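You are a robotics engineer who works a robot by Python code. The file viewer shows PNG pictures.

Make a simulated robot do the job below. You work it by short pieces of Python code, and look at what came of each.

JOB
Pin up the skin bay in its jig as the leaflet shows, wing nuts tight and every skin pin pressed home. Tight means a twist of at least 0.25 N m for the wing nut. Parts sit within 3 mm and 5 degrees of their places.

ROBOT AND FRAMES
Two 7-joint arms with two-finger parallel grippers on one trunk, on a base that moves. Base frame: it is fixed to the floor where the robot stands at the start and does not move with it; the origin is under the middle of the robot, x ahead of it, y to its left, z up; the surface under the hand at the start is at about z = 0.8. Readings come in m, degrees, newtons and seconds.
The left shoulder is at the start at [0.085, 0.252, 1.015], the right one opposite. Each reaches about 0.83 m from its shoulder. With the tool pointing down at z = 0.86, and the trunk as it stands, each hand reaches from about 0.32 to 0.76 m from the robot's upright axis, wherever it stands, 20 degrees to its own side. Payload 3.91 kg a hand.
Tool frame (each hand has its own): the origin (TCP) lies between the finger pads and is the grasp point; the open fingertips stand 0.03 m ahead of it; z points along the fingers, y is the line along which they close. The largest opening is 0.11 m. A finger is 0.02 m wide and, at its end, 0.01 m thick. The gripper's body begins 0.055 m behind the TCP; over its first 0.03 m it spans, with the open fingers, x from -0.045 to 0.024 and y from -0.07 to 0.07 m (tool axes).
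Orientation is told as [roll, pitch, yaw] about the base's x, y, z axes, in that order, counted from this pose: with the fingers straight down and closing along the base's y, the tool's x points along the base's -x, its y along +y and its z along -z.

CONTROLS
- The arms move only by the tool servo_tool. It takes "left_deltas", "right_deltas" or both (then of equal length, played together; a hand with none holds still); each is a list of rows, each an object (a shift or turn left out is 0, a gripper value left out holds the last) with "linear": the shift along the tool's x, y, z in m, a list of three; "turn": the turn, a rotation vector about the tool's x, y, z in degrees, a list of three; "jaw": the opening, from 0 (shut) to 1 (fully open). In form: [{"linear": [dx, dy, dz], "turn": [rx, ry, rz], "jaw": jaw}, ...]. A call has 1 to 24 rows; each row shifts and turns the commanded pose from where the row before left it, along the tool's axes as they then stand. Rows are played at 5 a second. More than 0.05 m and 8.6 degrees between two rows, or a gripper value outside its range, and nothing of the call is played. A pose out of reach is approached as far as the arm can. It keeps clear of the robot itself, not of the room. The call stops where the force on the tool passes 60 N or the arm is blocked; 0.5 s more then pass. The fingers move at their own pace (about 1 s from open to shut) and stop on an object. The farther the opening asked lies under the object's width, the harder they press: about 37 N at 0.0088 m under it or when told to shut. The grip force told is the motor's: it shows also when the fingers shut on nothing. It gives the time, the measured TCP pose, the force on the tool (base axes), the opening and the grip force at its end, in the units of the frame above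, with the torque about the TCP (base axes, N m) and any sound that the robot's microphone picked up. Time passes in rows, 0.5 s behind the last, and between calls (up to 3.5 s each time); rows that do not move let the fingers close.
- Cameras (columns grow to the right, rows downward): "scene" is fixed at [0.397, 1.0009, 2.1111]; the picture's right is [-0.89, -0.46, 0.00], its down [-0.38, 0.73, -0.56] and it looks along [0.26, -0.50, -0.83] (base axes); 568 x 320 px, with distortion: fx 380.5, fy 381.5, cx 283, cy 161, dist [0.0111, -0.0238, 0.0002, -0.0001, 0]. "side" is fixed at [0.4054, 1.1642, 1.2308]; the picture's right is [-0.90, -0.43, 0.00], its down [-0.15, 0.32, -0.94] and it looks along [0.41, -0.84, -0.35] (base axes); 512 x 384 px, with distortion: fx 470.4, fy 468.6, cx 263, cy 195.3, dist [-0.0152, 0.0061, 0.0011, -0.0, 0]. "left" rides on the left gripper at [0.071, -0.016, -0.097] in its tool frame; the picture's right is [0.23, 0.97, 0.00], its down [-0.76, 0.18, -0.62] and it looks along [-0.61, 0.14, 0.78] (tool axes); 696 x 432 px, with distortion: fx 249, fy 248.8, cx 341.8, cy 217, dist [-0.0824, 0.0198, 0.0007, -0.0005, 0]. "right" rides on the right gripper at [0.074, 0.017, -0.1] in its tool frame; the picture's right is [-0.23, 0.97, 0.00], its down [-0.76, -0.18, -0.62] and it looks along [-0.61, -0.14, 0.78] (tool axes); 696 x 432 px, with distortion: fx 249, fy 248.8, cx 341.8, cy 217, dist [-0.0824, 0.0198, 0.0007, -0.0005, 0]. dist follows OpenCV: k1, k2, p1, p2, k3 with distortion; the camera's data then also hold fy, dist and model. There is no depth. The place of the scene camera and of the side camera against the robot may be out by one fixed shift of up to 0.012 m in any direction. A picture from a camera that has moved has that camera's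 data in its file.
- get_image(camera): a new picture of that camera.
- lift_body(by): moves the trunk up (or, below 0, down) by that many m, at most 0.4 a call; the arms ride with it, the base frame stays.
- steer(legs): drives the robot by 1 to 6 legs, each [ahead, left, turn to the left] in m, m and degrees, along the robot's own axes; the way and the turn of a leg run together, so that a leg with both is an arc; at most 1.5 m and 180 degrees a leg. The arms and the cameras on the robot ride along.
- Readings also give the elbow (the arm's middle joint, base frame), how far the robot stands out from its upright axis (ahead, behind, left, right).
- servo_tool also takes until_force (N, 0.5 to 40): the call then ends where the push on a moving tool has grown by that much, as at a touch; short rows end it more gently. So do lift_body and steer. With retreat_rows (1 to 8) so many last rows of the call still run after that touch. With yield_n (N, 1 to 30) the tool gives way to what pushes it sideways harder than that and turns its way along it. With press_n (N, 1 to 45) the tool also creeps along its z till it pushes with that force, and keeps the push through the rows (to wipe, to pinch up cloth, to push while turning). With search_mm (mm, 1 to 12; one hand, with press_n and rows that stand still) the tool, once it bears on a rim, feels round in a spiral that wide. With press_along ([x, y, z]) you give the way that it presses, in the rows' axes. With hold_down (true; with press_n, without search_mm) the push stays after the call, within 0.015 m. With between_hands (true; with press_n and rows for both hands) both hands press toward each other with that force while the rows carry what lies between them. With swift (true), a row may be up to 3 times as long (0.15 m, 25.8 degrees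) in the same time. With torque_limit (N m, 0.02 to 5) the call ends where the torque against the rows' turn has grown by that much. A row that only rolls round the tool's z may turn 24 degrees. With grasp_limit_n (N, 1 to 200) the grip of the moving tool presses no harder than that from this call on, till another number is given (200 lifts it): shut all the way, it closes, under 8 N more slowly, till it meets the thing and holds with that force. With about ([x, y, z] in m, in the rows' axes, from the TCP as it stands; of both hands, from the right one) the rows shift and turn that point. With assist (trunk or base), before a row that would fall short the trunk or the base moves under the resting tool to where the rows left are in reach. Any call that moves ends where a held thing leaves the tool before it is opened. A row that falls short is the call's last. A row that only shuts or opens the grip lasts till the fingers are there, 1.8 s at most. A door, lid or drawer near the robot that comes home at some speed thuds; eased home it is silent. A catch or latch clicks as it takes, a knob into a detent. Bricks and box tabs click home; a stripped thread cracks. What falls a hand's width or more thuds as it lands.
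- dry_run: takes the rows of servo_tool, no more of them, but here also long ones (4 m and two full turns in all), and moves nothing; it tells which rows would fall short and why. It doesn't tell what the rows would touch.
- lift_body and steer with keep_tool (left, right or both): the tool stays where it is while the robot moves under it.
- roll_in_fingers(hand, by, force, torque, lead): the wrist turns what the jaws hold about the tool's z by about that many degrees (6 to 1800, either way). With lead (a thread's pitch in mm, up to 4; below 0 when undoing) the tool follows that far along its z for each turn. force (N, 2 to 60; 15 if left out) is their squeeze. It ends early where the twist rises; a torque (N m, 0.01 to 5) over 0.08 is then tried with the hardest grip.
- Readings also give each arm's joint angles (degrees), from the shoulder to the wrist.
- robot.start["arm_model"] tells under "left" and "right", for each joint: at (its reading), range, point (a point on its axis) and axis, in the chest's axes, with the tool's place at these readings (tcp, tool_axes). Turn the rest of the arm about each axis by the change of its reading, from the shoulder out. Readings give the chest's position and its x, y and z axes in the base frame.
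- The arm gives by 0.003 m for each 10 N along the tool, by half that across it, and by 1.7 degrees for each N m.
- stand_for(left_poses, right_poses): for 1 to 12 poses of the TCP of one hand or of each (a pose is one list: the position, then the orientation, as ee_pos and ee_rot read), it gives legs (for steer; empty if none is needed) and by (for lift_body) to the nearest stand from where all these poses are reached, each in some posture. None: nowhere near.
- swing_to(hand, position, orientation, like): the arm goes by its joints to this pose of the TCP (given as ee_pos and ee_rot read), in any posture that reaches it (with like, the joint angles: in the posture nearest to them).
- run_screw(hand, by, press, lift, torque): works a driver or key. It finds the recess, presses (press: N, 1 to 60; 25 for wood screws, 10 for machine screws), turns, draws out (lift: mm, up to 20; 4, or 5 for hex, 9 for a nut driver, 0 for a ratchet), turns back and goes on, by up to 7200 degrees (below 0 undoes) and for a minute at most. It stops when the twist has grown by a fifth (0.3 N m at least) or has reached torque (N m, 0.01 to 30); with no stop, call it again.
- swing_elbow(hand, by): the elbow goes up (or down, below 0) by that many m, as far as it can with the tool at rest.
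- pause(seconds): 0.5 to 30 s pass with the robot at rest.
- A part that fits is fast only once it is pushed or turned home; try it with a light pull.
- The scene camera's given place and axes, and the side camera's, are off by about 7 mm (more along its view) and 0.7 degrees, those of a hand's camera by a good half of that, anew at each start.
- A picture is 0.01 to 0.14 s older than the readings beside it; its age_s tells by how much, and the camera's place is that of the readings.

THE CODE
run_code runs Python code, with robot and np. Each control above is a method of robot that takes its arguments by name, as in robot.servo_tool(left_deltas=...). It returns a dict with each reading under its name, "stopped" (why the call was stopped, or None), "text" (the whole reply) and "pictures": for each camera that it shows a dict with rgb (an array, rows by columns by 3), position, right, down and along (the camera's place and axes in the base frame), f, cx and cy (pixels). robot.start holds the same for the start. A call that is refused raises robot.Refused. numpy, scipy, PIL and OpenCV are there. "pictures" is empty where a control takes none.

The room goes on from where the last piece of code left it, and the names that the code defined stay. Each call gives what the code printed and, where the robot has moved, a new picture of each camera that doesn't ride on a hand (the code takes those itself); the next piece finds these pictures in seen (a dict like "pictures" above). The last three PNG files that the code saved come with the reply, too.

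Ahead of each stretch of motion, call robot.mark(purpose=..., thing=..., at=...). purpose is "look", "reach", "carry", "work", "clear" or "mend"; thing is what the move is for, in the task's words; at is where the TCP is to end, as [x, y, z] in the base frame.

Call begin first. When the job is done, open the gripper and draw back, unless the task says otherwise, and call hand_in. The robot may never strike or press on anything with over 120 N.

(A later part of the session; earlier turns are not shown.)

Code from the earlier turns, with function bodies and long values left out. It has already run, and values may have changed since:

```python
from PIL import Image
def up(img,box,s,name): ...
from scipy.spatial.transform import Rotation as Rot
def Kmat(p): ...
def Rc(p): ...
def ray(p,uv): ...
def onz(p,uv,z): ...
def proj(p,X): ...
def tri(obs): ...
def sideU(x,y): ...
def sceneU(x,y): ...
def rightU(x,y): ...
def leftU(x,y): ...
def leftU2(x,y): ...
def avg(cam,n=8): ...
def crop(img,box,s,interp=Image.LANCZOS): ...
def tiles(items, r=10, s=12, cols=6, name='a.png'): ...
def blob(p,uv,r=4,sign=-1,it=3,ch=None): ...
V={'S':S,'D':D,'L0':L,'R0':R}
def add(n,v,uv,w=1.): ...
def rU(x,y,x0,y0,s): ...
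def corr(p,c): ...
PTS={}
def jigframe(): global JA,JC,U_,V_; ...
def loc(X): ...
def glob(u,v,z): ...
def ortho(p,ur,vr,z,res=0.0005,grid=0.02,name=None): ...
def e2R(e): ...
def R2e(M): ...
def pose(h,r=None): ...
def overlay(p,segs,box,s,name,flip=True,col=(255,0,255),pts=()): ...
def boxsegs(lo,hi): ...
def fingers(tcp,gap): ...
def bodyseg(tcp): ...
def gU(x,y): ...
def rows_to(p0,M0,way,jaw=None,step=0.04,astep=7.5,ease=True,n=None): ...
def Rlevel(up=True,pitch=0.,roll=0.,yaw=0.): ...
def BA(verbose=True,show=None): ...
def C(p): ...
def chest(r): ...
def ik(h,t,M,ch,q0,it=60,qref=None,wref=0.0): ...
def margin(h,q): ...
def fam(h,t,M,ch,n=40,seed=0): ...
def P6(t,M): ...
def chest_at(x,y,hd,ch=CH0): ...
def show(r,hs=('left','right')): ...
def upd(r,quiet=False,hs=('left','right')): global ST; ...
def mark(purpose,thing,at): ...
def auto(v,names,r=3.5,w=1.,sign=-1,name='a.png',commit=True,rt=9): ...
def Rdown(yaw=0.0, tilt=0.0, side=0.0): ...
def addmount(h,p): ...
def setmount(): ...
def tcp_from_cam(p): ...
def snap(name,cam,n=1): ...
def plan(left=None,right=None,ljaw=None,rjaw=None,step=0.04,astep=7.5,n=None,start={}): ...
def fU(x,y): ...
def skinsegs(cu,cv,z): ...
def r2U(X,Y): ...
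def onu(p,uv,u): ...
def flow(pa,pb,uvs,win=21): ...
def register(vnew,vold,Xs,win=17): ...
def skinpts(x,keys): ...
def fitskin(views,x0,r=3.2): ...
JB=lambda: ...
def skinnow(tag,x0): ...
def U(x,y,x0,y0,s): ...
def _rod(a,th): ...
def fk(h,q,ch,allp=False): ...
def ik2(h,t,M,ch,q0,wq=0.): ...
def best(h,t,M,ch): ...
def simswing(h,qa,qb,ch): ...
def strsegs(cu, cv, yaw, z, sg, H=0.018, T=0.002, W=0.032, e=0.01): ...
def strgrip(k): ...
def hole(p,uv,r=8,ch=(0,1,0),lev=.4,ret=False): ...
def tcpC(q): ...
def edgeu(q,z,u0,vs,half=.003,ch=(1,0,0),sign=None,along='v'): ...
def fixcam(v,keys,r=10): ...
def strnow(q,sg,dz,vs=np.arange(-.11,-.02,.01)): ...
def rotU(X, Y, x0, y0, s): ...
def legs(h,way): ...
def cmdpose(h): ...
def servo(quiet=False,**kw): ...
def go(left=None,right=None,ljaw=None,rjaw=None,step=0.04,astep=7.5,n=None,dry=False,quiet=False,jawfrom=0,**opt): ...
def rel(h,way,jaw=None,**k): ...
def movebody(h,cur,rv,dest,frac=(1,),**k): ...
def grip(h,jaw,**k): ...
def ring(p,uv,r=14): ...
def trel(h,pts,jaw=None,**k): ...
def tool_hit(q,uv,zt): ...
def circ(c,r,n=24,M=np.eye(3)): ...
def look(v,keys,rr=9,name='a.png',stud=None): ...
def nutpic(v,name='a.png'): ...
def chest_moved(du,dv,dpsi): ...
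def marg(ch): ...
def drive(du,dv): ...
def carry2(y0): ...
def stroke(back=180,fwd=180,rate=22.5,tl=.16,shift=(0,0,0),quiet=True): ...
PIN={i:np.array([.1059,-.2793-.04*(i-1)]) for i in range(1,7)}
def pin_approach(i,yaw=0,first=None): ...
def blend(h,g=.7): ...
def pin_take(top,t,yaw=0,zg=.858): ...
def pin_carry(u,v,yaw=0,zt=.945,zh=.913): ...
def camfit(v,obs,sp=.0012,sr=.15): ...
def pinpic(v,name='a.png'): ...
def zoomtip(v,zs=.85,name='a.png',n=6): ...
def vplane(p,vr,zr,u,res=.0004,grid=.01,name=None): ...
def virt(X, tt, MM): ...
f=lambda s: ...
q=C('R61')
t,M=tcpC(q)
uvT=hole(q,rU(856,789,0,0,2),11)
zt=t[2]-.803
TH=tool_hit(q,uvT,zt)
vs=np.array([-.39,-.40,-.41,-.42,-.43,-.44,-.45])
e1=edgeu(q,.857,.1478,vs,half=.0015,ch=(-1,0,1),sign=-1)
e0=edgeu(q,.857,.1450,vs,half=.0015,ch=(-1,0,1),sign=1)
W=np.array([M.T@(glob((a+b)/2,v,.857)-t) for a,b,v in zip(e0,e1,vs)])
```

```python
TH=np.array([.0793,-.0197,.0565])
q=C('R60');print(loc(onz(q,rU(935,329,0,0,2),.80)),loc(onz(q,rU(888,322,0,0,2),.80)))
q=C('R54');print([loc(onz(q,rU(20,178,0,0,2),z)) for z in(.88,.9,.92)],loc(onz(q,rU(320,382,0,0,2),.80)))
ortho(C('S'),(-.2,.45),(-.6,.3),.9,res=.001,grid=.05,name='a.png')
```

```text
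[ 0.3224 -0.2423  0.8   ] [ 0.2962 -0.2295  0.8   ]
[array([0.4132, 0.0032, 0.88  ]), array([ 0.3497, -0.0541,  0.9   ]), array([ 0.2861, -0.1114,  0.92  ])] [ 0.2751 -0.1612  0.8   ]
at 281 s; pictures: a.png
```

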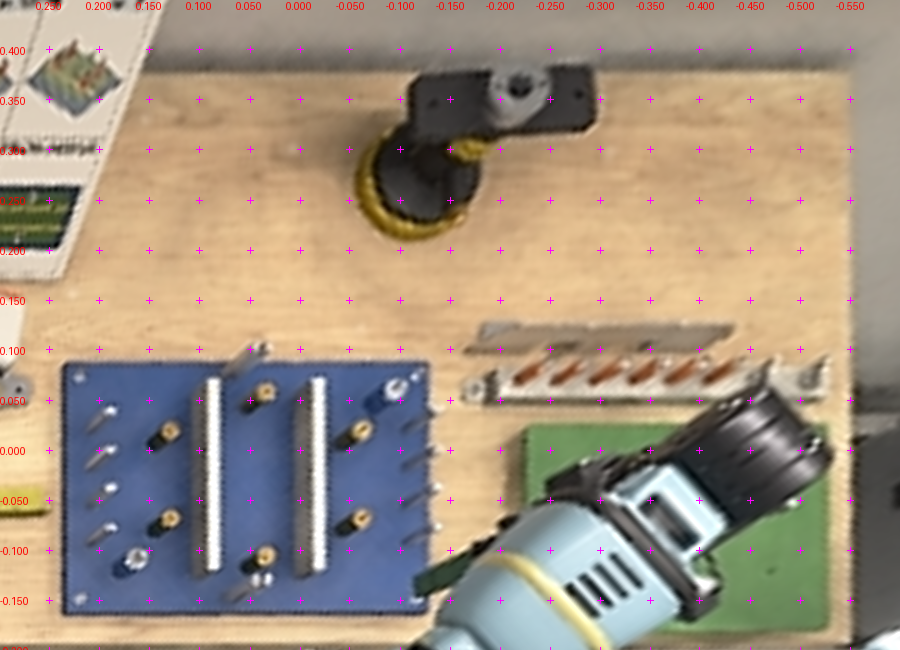

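```python
mark('carry','frame',glob(-.0062,.0203,.907))
t,M=cmdpose('right');c=loc(t);a=c[:2].copy();b=np.array([-.0064,.0200]);f=lambda s:a+(b-a)*s
way=[(glob(*a,.885),M),(glob(*a,.94),M),(glob(*f(.1),.972),Rdown(84)),(glob(*f(.9),.975),Rdown(5)),(glob(*f(.99),.958),Rdown(0)),(glob(*b,.937),Rdown(0))]
go(right=way,step=.03,astep=7,dry=True)
r=go(right=way,step=.03,astep=7)
snap('R62','right',4);q=C('R62');t,M=tcpC(q);print(loc(t),np.degrees(Rot.from_matrix(M@Rdown(0).T).as_rotvec()@JB()))
overlay(q,[],(0,0,696,432),2,'a.png',pts=[t+M@TH]+[PTS[k] for k in('jsNM','jsFM','fFL','fFR','fNL','fNR','bFL','bFR')])
```

```text
20 rows every row is in reach
t=285.9 stop=None
 right: loc[-0.0065  0.022   0.9365] rot[0.1, 0.6, -15.1] F[0.6, 0.3, 0.0] M[-0.01, 0.04, 0.01] gap 0.0025 grip 37.3 q[-1.7, 124.9, 47.1, 122.4, 116.3, -79.6, 68.9]
 right joints allow a turn about the tool's z of: [120.0, -240.0]
   right off command (mm) [-0.1  2.  -0.5] [0.1  0.6  0.35]
[-0.0066  0.0222  0.9369] [0.1209 0.3791 0.3705]
at 286 s; pictures: scene, side, a.png
```

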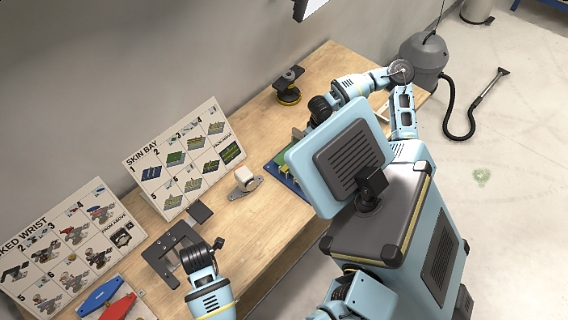

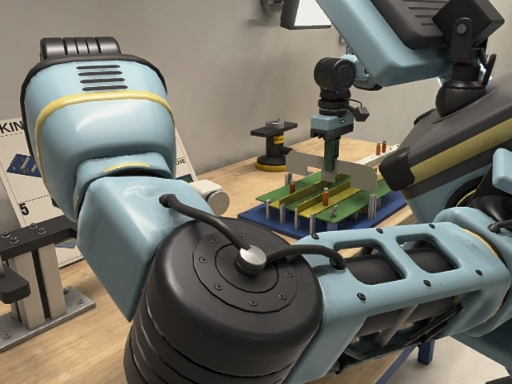

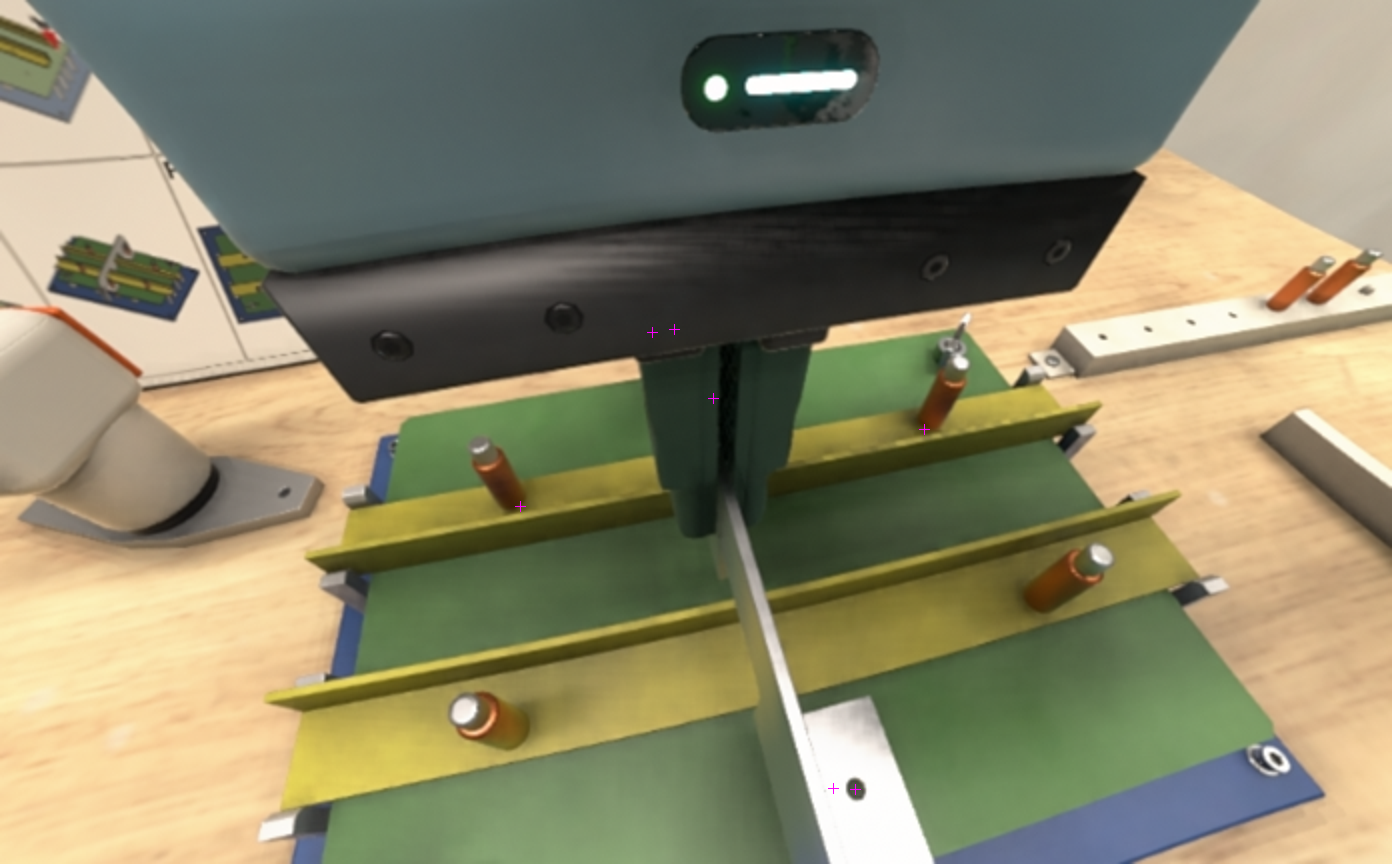

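```python
snap('R62','right',8);q=C('R62')
PT={k:PTS['js'+k].copy() for k in('NL','FL','NR','FR')}
for k in PT: print(k,loc(PT[k]))
print(loc(PTS['scNR']),loc(PTS['fNL']),loc(PTS['fNR']))
def pinsegs(P,z0=.85,top=.0415):
    b=P.copy();b[2]=z0
    return circ(b,.006)+circ(b+[0,0,top],.004)+circ(b+[0,0,.033],.006)
def pintiles(q,name='a.png',keys=('FL','FR','NL','NR'),s=10):
    im=Image.new('RGB',(1800,1200));boxes={}
    g=dict(q,rgb=(255*(q['rgb']/255.)**.7).astype(np.uint8))
    for j,k in enumerate(keys):
        b=PT[k].copy();b[2]=.872;c=np.array([695,431])-proj(q,b)[0];x0,y0=int(c[0]-30),int(c[1]-30);boxes[k]=(x0,y0)
        im.paste(overlay(g,pinsegs(PT[k]),(x0,y0,x0+60,y0+60),s,None),((j%2)*600,(j//2)*600))
    c=np.array([695,431])-proj(q,PTS['scNR'])[0];x0,y0=int(c[0]-30),int(c[1]-30);boxes['sc']=(x0,y0)
    im.paste(overlay(g,[],(x0,y0,x0+60,y0+60),s,None,pts=[PTS['scNR']]),(1200,600))
    im.save(name);return boxes
bx=pintiles(q);print(bx)
```

```text
NL [-0.0457  0.1006  0.8474]
FL [0.0465 0.1002 0.8474]
NR [-0.0455 -0.0993  0.8473]
FR [ 0.0464 -0.0995  0.8474]
[-0.1202 -0.179   0.8147] [-0.1187  0.0263  0.8699] [-0.1187  0.0139  0.8699]
{'FL': (218, 205), 'FR': (441, 164), 'NL': (215, 328), 'NR': (503, 257), 'sc': (605, 348)}
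at 286 s; pictures: a.png
```

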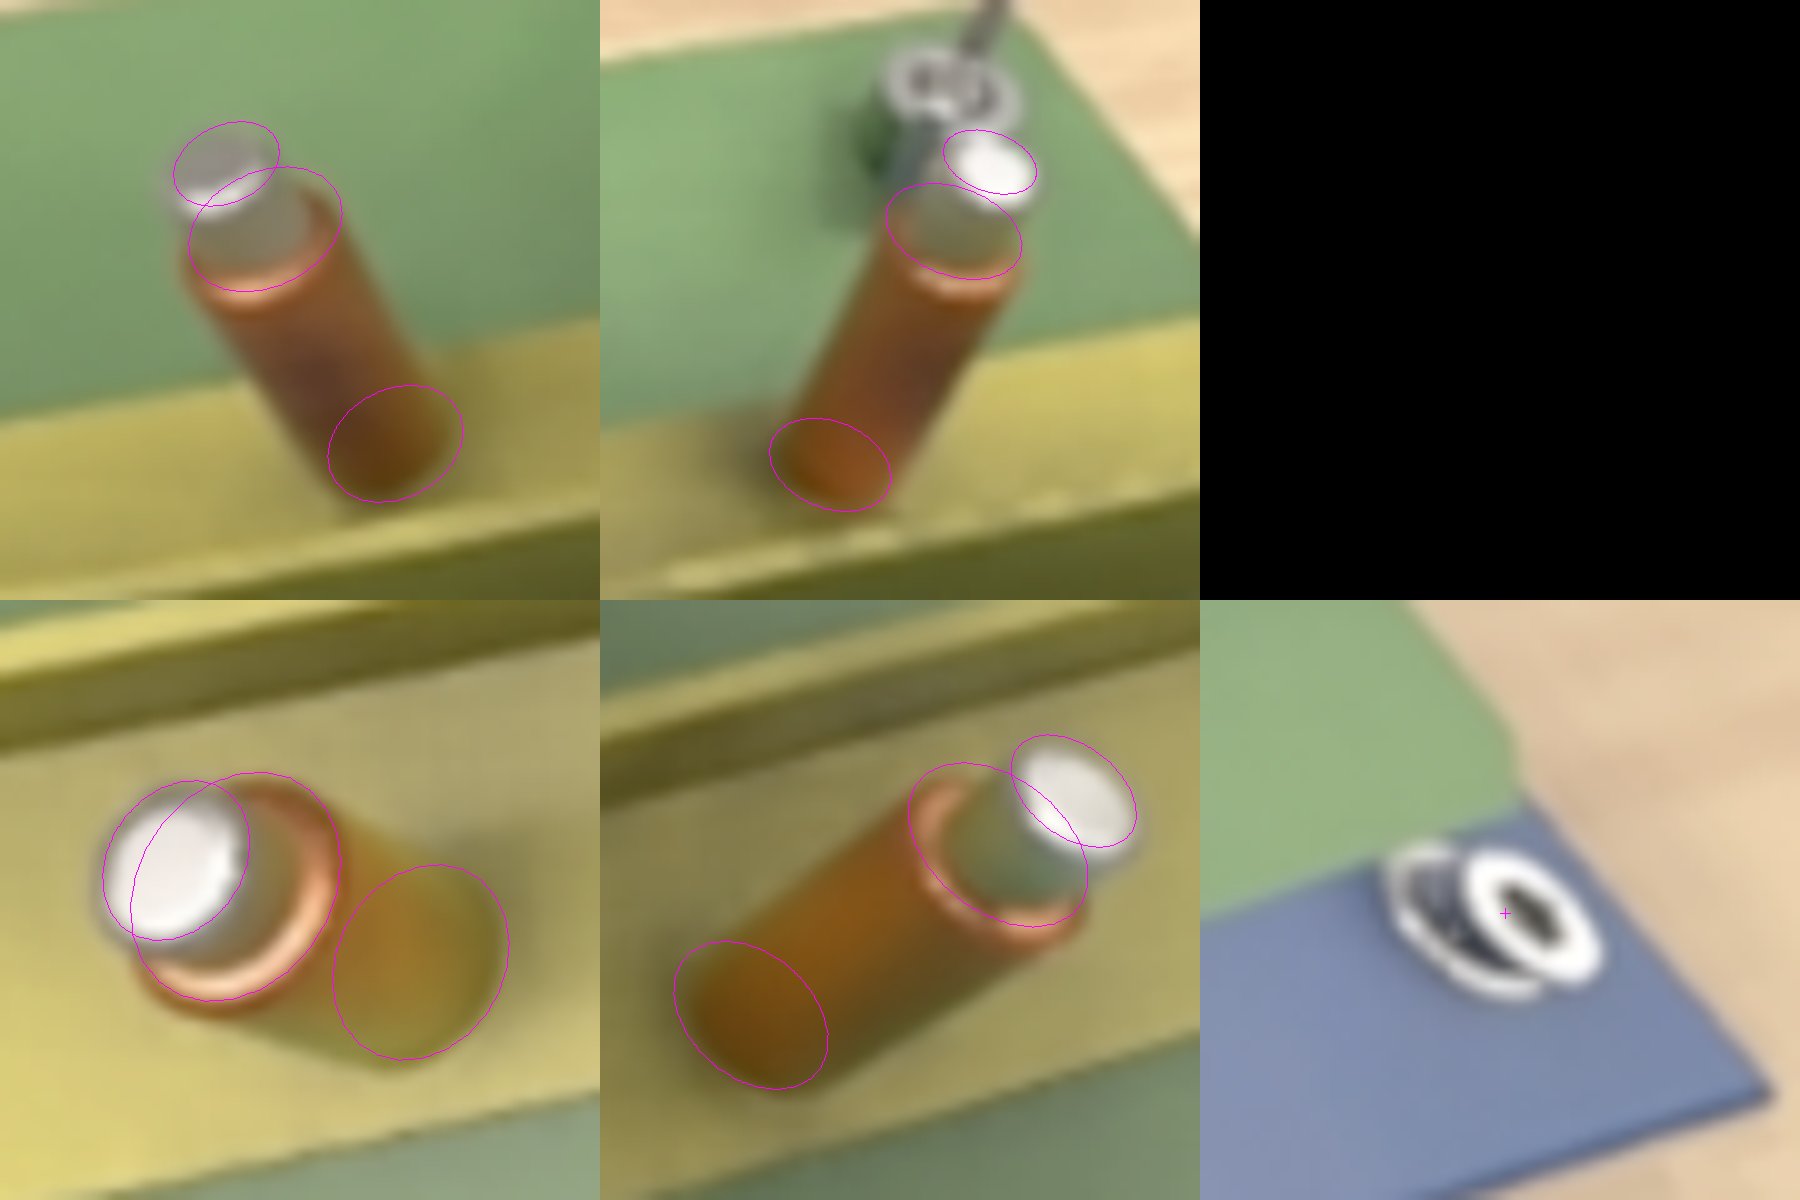

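```python
def ptop(k,z=.8915):
    b=PT[k].copy();b[2]=z;return b
obs=[(ptop(k),rU(x,y,*bx[k],10),1) for k,(x,y) in dict(FL=(222,177),FR=(392,173),NL=(170,266),NR=(478,203)).items()]
q2=camfit('R62',obs,sp=.0012,sr=.2);t2,M2=tcpC(q2)
def framerep(t,M):
    print('tcp',loc(t),'rot',np.degrees(Rot.from_matrix(M@Rdown(0).T).as_rotvec()@JB()).round(2))
    for n,p in dict(nearhole=TH,farhole=TH+[-.1715,0,0],nearend=[TH[0]+.033,0,.0595],farend=[TH[0]-.2045,0,.0595]).items(): print('  ',n,loc(t+M@np.array(p)))
framerep(*tcpC(q));framerep(t2,M2);framerep(*cmdpose('right'))
print(loc(PTS['jsNM']),loc(PTS['jsFM']),loc((PTS['fNL']+PTS['fNR'])/2),loc((PTS['fFL']+PTS['fFR'])/2))
snap('D62','side',6)
Image.fromarray(crop(V['D62']['rgb'],(270,130,400,230),10,Image.BICUBIC)).save('a.png')
```

```text
cam fix [-0.7  0.2  0.1] [-0.18  0.17 -0.02] res px [[-0.4, 0.4], [0.1, 0.2], [0.0, -0.4], [0.2, -0.0]]
tcp [-0.0066  0.0222  0.9369] rot [0.12 0.38 0.37]
   nearhole [-0.0862  0.0021  0.8808]
   farhole [0.0853 0.0032 0.8797]
   nearend [-0.1193  0.0216  0.8781]
   farend [0.1182 0.0231 0.8765]
tcp [-0.0062  0.0217  0.9371] rot [0.19 0.18 0.49]
   nearhole [-0.0855  0.0016  0.8808]
   farhole [0.086  0.003  0.8803]
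   nearend [-0.1187  0.021   0.878 ]
   farend [0.1188 0.023  0.8773]
tcp [-0.0064  0.02    0.937 ] rot [ 0.  0. -0.]
   nearhole [-0.0857  0.0003  0.8805]
   farhole [0.0858 0.0003 0.8805]
   nearend [-0.1187  0.02    0.8775]
   farend [0.1188 0.02   0.8775]
[-0.0855  0.0008  0.8473] [0.0861 0.0006 0.8474] [-0.1187  0.0201  0.8699] [0.1183 0.0196 0.8699]
at 286 s; pictures: a.png
```

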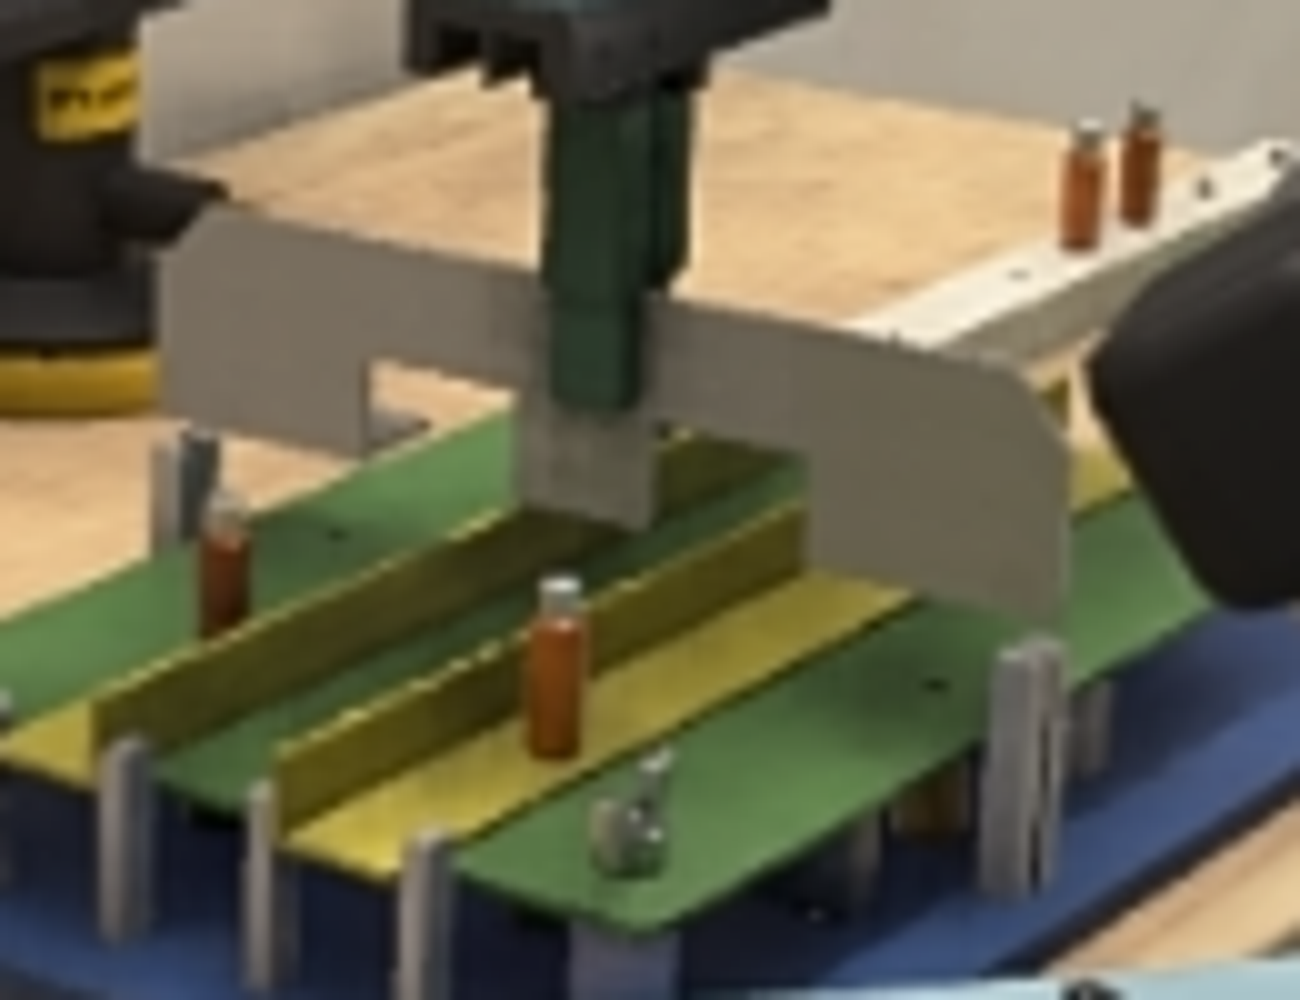

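```python
def Qj(a,b,c): return JB()@Rot.from_rotvec(np.radians([a,b,c])).as_matrix()@JB().T
Q=Qj(-.1,-.28,-.52)
r=rel('right',[(.0001,-.0011,-.002,Q),(.0001,-.0011,-.005,Q)],step=.003,until_force=4)
snap('R63','right',8);q=C('R63');bx=pintiles(q);framerep(*tcpC(q))
```

```text
t=287.0 stop=None
 right: loc[-0.0066  0.0191  0.9332] rot[-0.3, 0.2, -15.7] F[-0.7, 0.7, -1.1] M[-0.03, 0.03, 0.03] gap 0.0025 grip 37.0 q[-1.8, 124.6, 46.5, 122.9, 115.3, -79.3, 69.5]
 right joints allow a turn about the tool's z of: [120.0, -240.0]
   right off command (mm) [-0.3  0.2  1.2] [-0.2   0.48  0.27]
tcp [-0.0055  0.0191  0.9311] rot [-0.22  0.06 -0.12]
   nearhole [-0.0849 -0.0007  0.8747]
   farhole [ 0.0866 -0.001   0.8745]
   nearend [-0.1179  0.0191  0.8717]
   farend [0.1196 0.0186 0.8714]
at 287 s; pictures: scene, side, a.png
```

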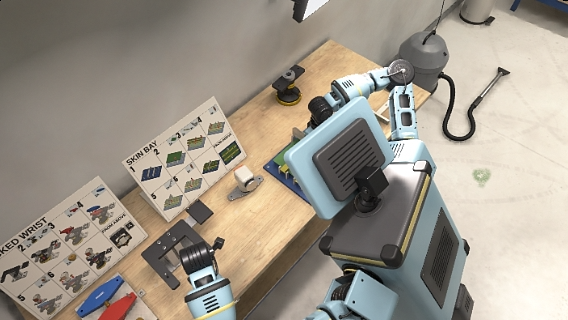

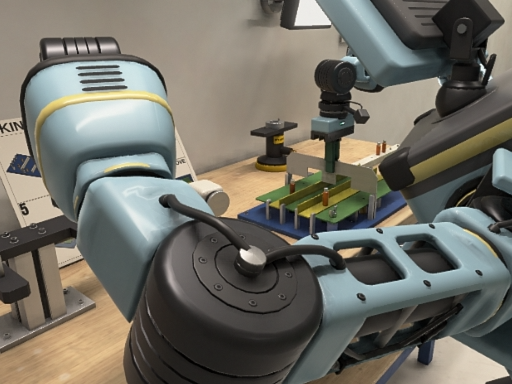

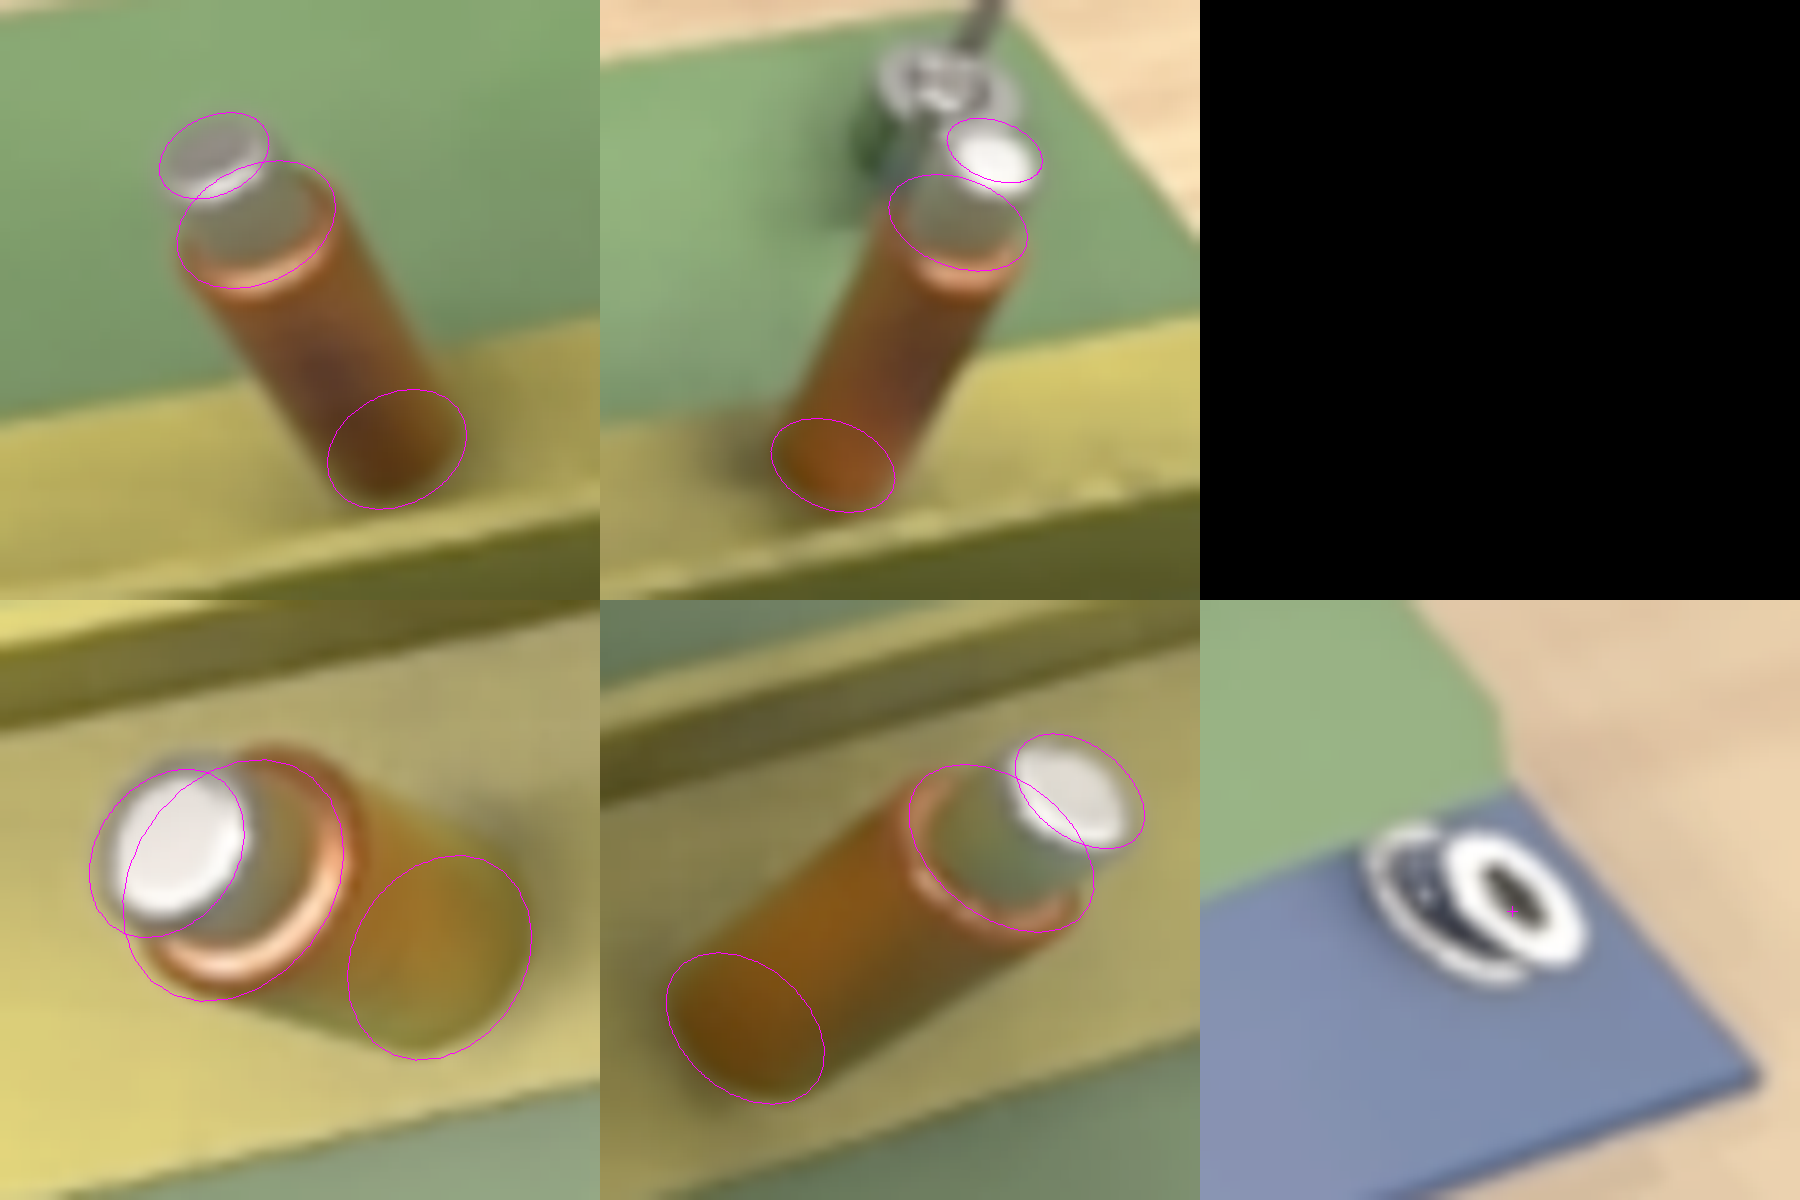

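```python
obs=[(ptop(k),rU(x,y,*bx[k],10),1) for k,(x,y) in dict(FL=(215,164),FR=(393,162),NL=(179,244),NR=(470,195)).items()]
q2=camfit('R63',obs,sp=.0012,sr=.2);t2,M2=tcpC(q2);framerep(t2,M2)
```

```text
cam fix [-0.1  0.3 -1. ] [-0.06  0.04 -0.05] res px [[-0.7, 0.4], [0.3, 0.3], [0.3, -0.4], [0.1, -0.1]]
tcp [-0.0058  0.0192  0.9321] rot [-0.23  0.   -0.06]
   nearhole [-0.0851 -0.0007  0.8757]
   farhole [ 0.0864 -0.0008  0.8757]
   nearend [-0.1181  0.019   0.8726]
   farend [0.1194 0.0188 0.8726]
at 287 s; pictures: none, as the robot has not moved
```

```python
c=loc(cmdpose('right')[0]);dz=.902-c[2]
Q=Qj(.1,0,0)
r=rel('right',[(-.0003,.0011,-.001,Q),(-.0003,.0011,dz,Q)],step=.0025,until_force=5)
snap('R64','right',8);q=C('R64');bx=pintiles(q,'b.png');framerep(*tcpC(q))
t,M=tcpC(q)
g=dict(q,rgb=(255*(q['rgb']/255.)**1.0).astype(np.uint8))
im=Image.new('RGB',(1600,800));im.paste(overlay(g,[],(408,375,448,415),20,None),(0,0));im.paste(overlay(g,circ(PTS['jsNM'],.0027),(408,375,448,415),20,None),(800,0));im.save('a.png')
snap('D64','side',6)
Image.fromarray(crop(V['D64']['rgb'],(270,130,400,230),10,Image.BICUBIC)).save('c.png')
```

```text
t=290.3 stop=stopped in row 14 (right hand): the force on the tool changed by as much as was asked; the commanded pose now lies on the row's line, as far along as the tool got
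 right: loc[-0.0065  0.0209  0.9063] rot[0.0, 0.0, -15.5] F[-0.6, -0.3, 1.2] M[0.04, 0.16, 0.07] gap 0.0025 grip 36.8 q[-3.8, 124.5, 44.7, 124.6, 112.2, -75.8, 70.8]
 right joints allow a turn about the tool's z of: [110.0, -240.0]
 stopped in row 14 (right hand): the force on the tool changed by as much as was asked; the commanded pose now lies on the row's line, as far along as the tool got
tcp [-0.0061  0.0205  0.9073] rot [ 0.07 -0.2  -0.07]
   nearhole [-0.0852  0.001   0.8505]
   farhole [0.0863 0.0008 0.8511]
   nearend [-0.1182  0.0207  0.8474]
   farend [0.1193 0.0204 0.8483]
at 290 s; pictures: scene, side, b.png, a.png, c.png
```

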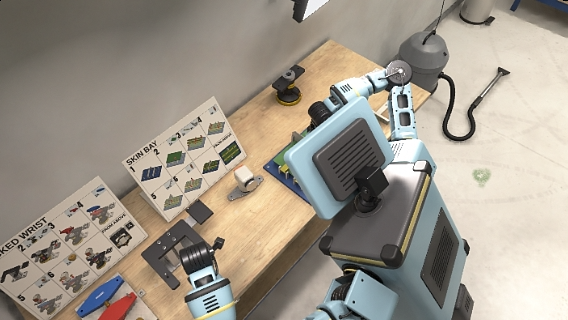

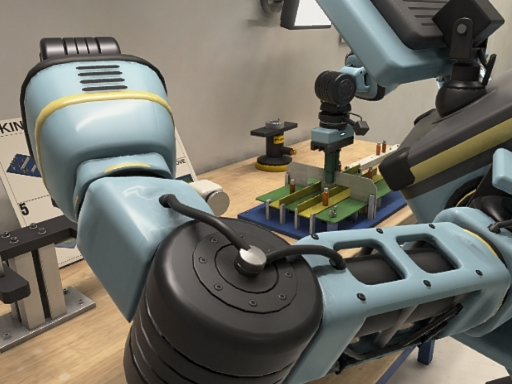

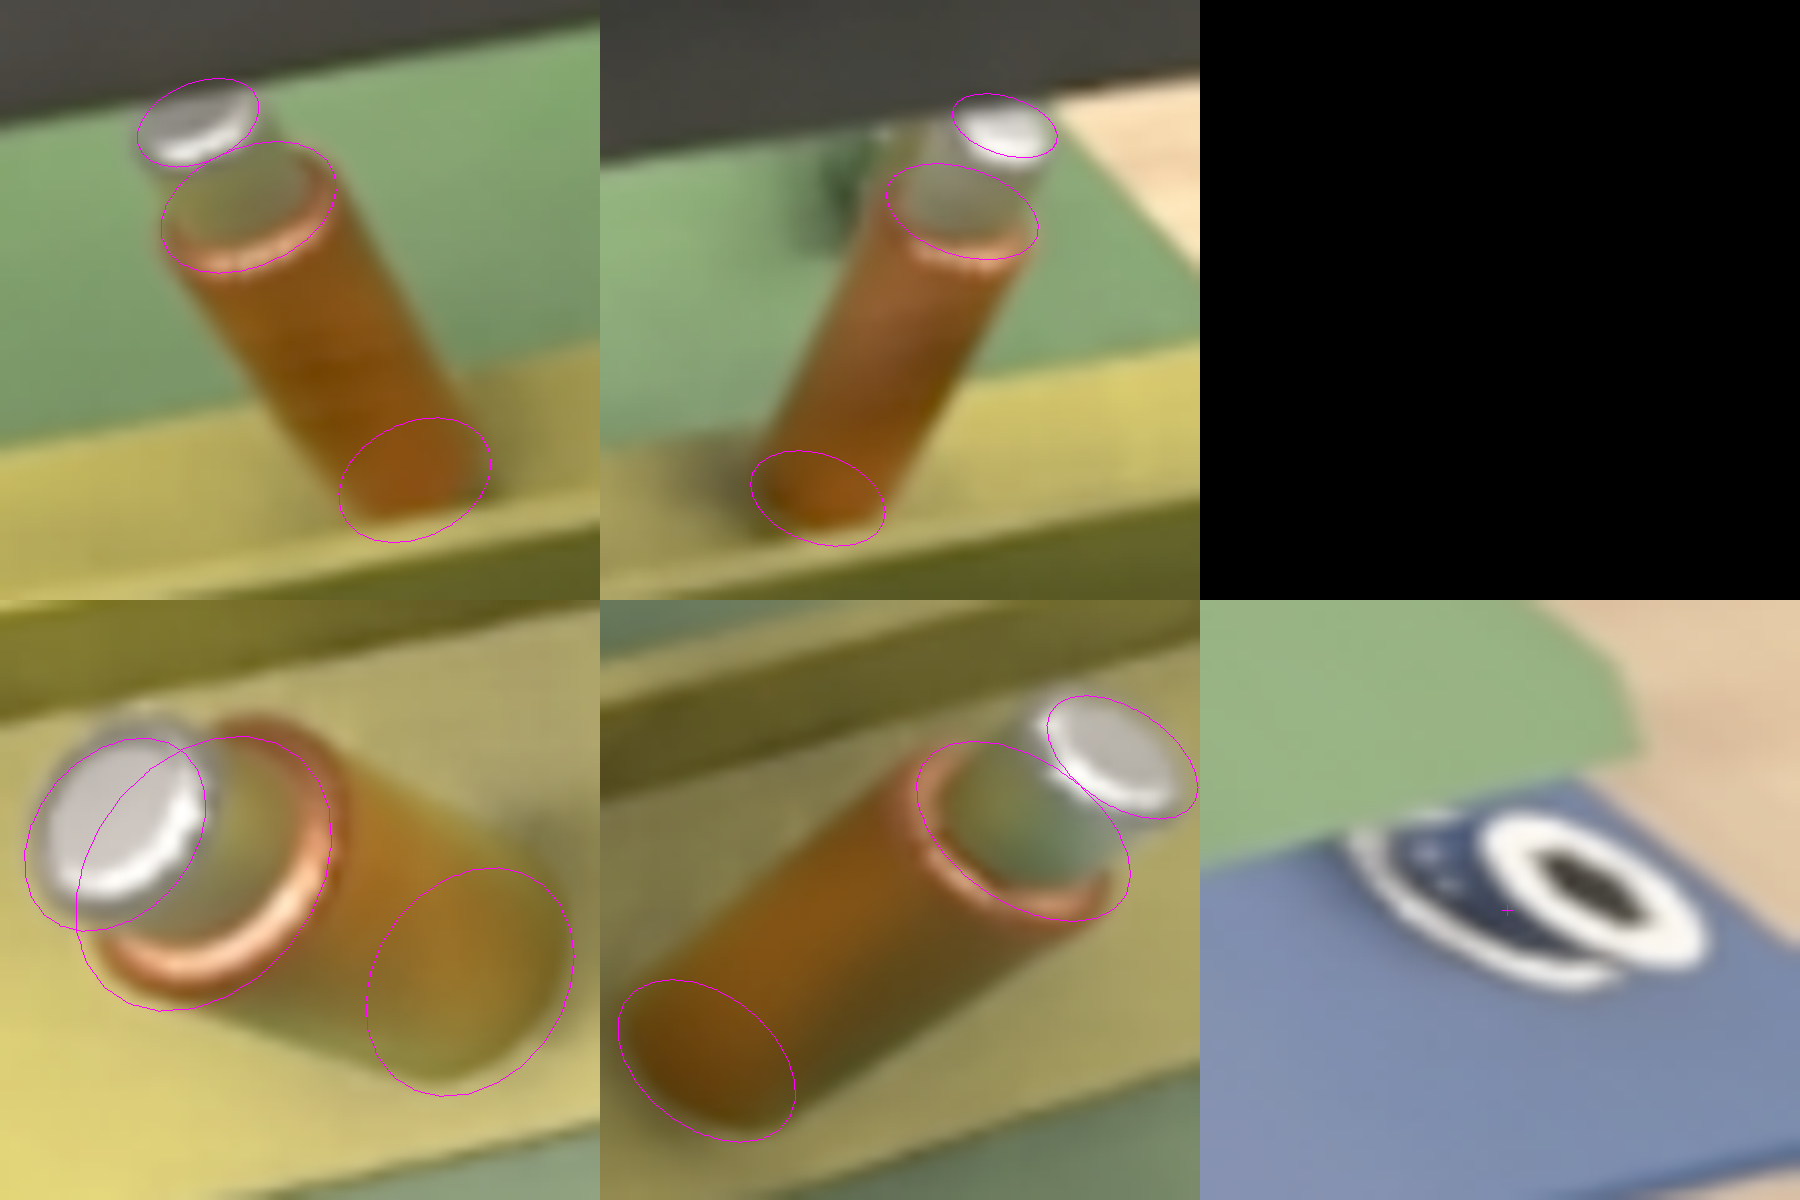

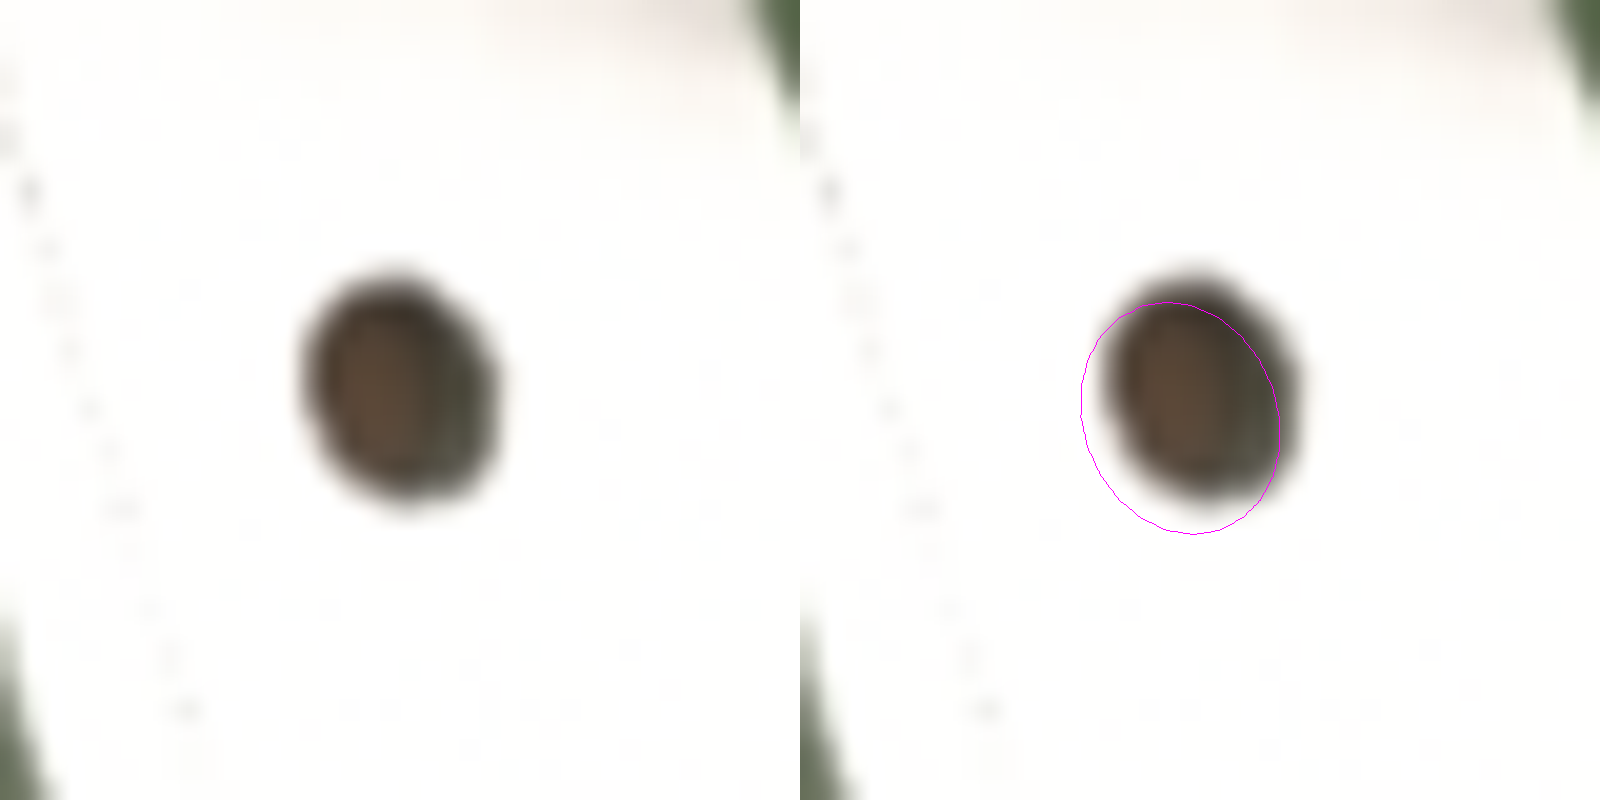

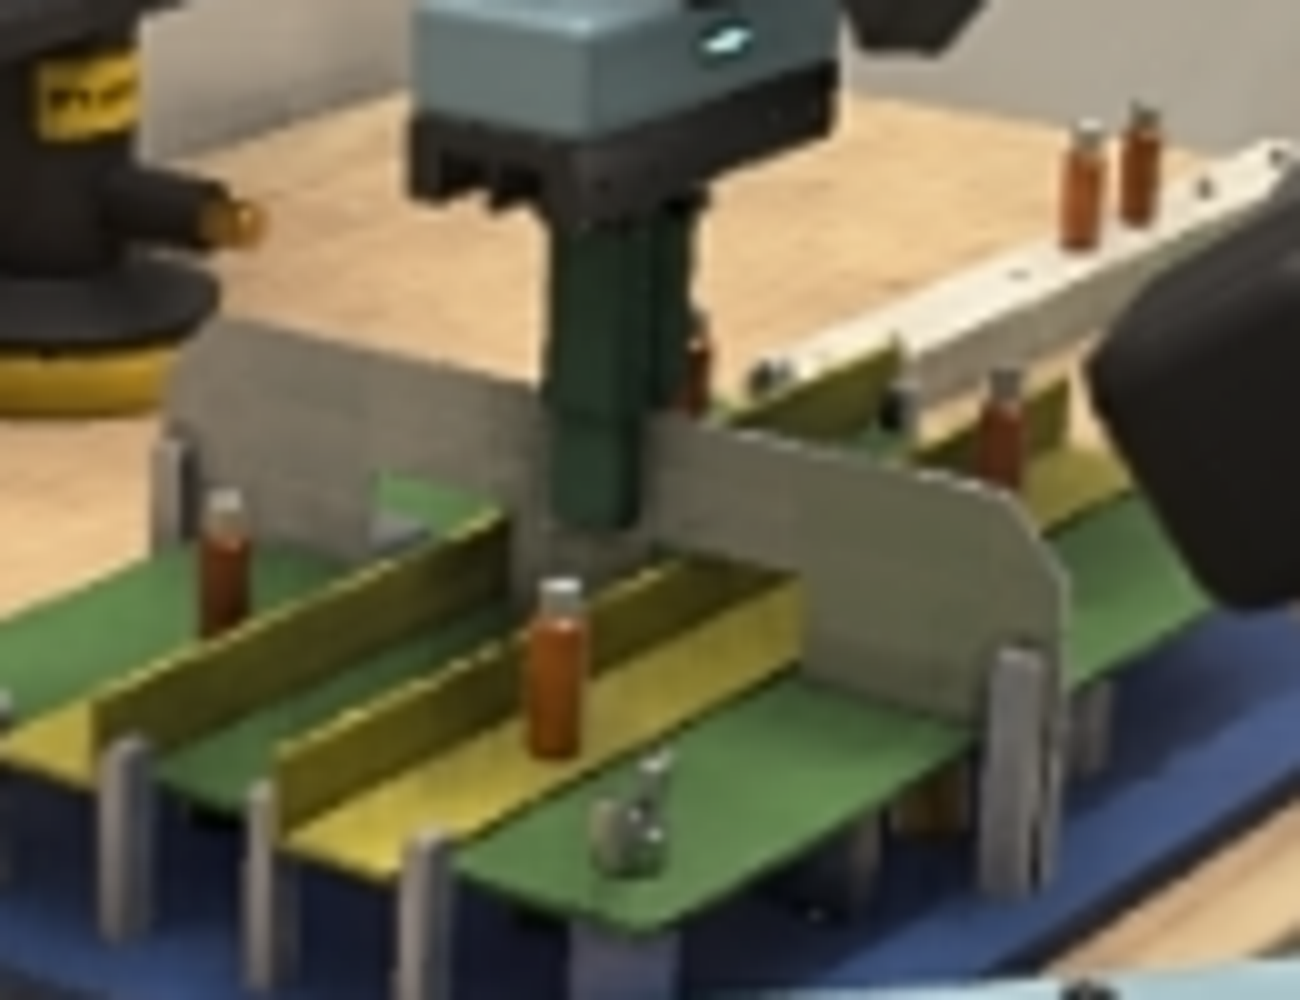

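```python
c=loc(cmdpose('right')[0])
mark('clear','frame',glob(c[0],c[1],.942))
r=grip('right',.22)
r=pin_approach(5,yaw=90,first=.942)
snap('R65','right',2);q=C('R65');t,M=tcpC(q);print(loc(t))
overlay(q,[],(300,200,410,300),8,'a.png',pts=[glob(*PIN[5],.862)])
snap('D65','side',6)
Image.fromarray(crop(V['D65']['rgb'],(270,130,400,230),10,Image.BICUBIC)).save('c.png')
```

```text
t=290.8 stop=None
 right: loc[-0.0057  0.0202  0.9078] rot[0.0, 0.1, -15.5] F[-0.9, -0.8, 0.5] M[-0.01, 0.06, 0.02] gap 0.0246 grip 0.1 q[-3.8, 124.4, 44.7, 124.5, 112.2, -75.9, 70.7]
 right joints allow a turn about the tool's z of: [110.0, -240.0]
   right off command (mm) [ 0.8 -0.7  1.5] [ 0.   0.1 -0. ]
t=294.4 stop=None
 right: loc[ 0.1012 -0.4402  0.8992] rot[-0.2, -0.2, 74.4] F[-0.7, -0.4, -0.5] M[0.01, 0.02, 0.0] gap 0.0246 grip 0.1 q[-6.2, 101.5, 39.6, 51.4, 98.2, -93.6, -105.2]
 right joints allow a turn about the tool's z of: [270.0, -60.0]
   right off command (mm) [-4.7 -0.9  0.2] [ 0.2  -0.2  -0.15]
[ 0.1005 -0.4397  0.9009]
at 294 s; pictures: scene, side, a.png, c.png
```

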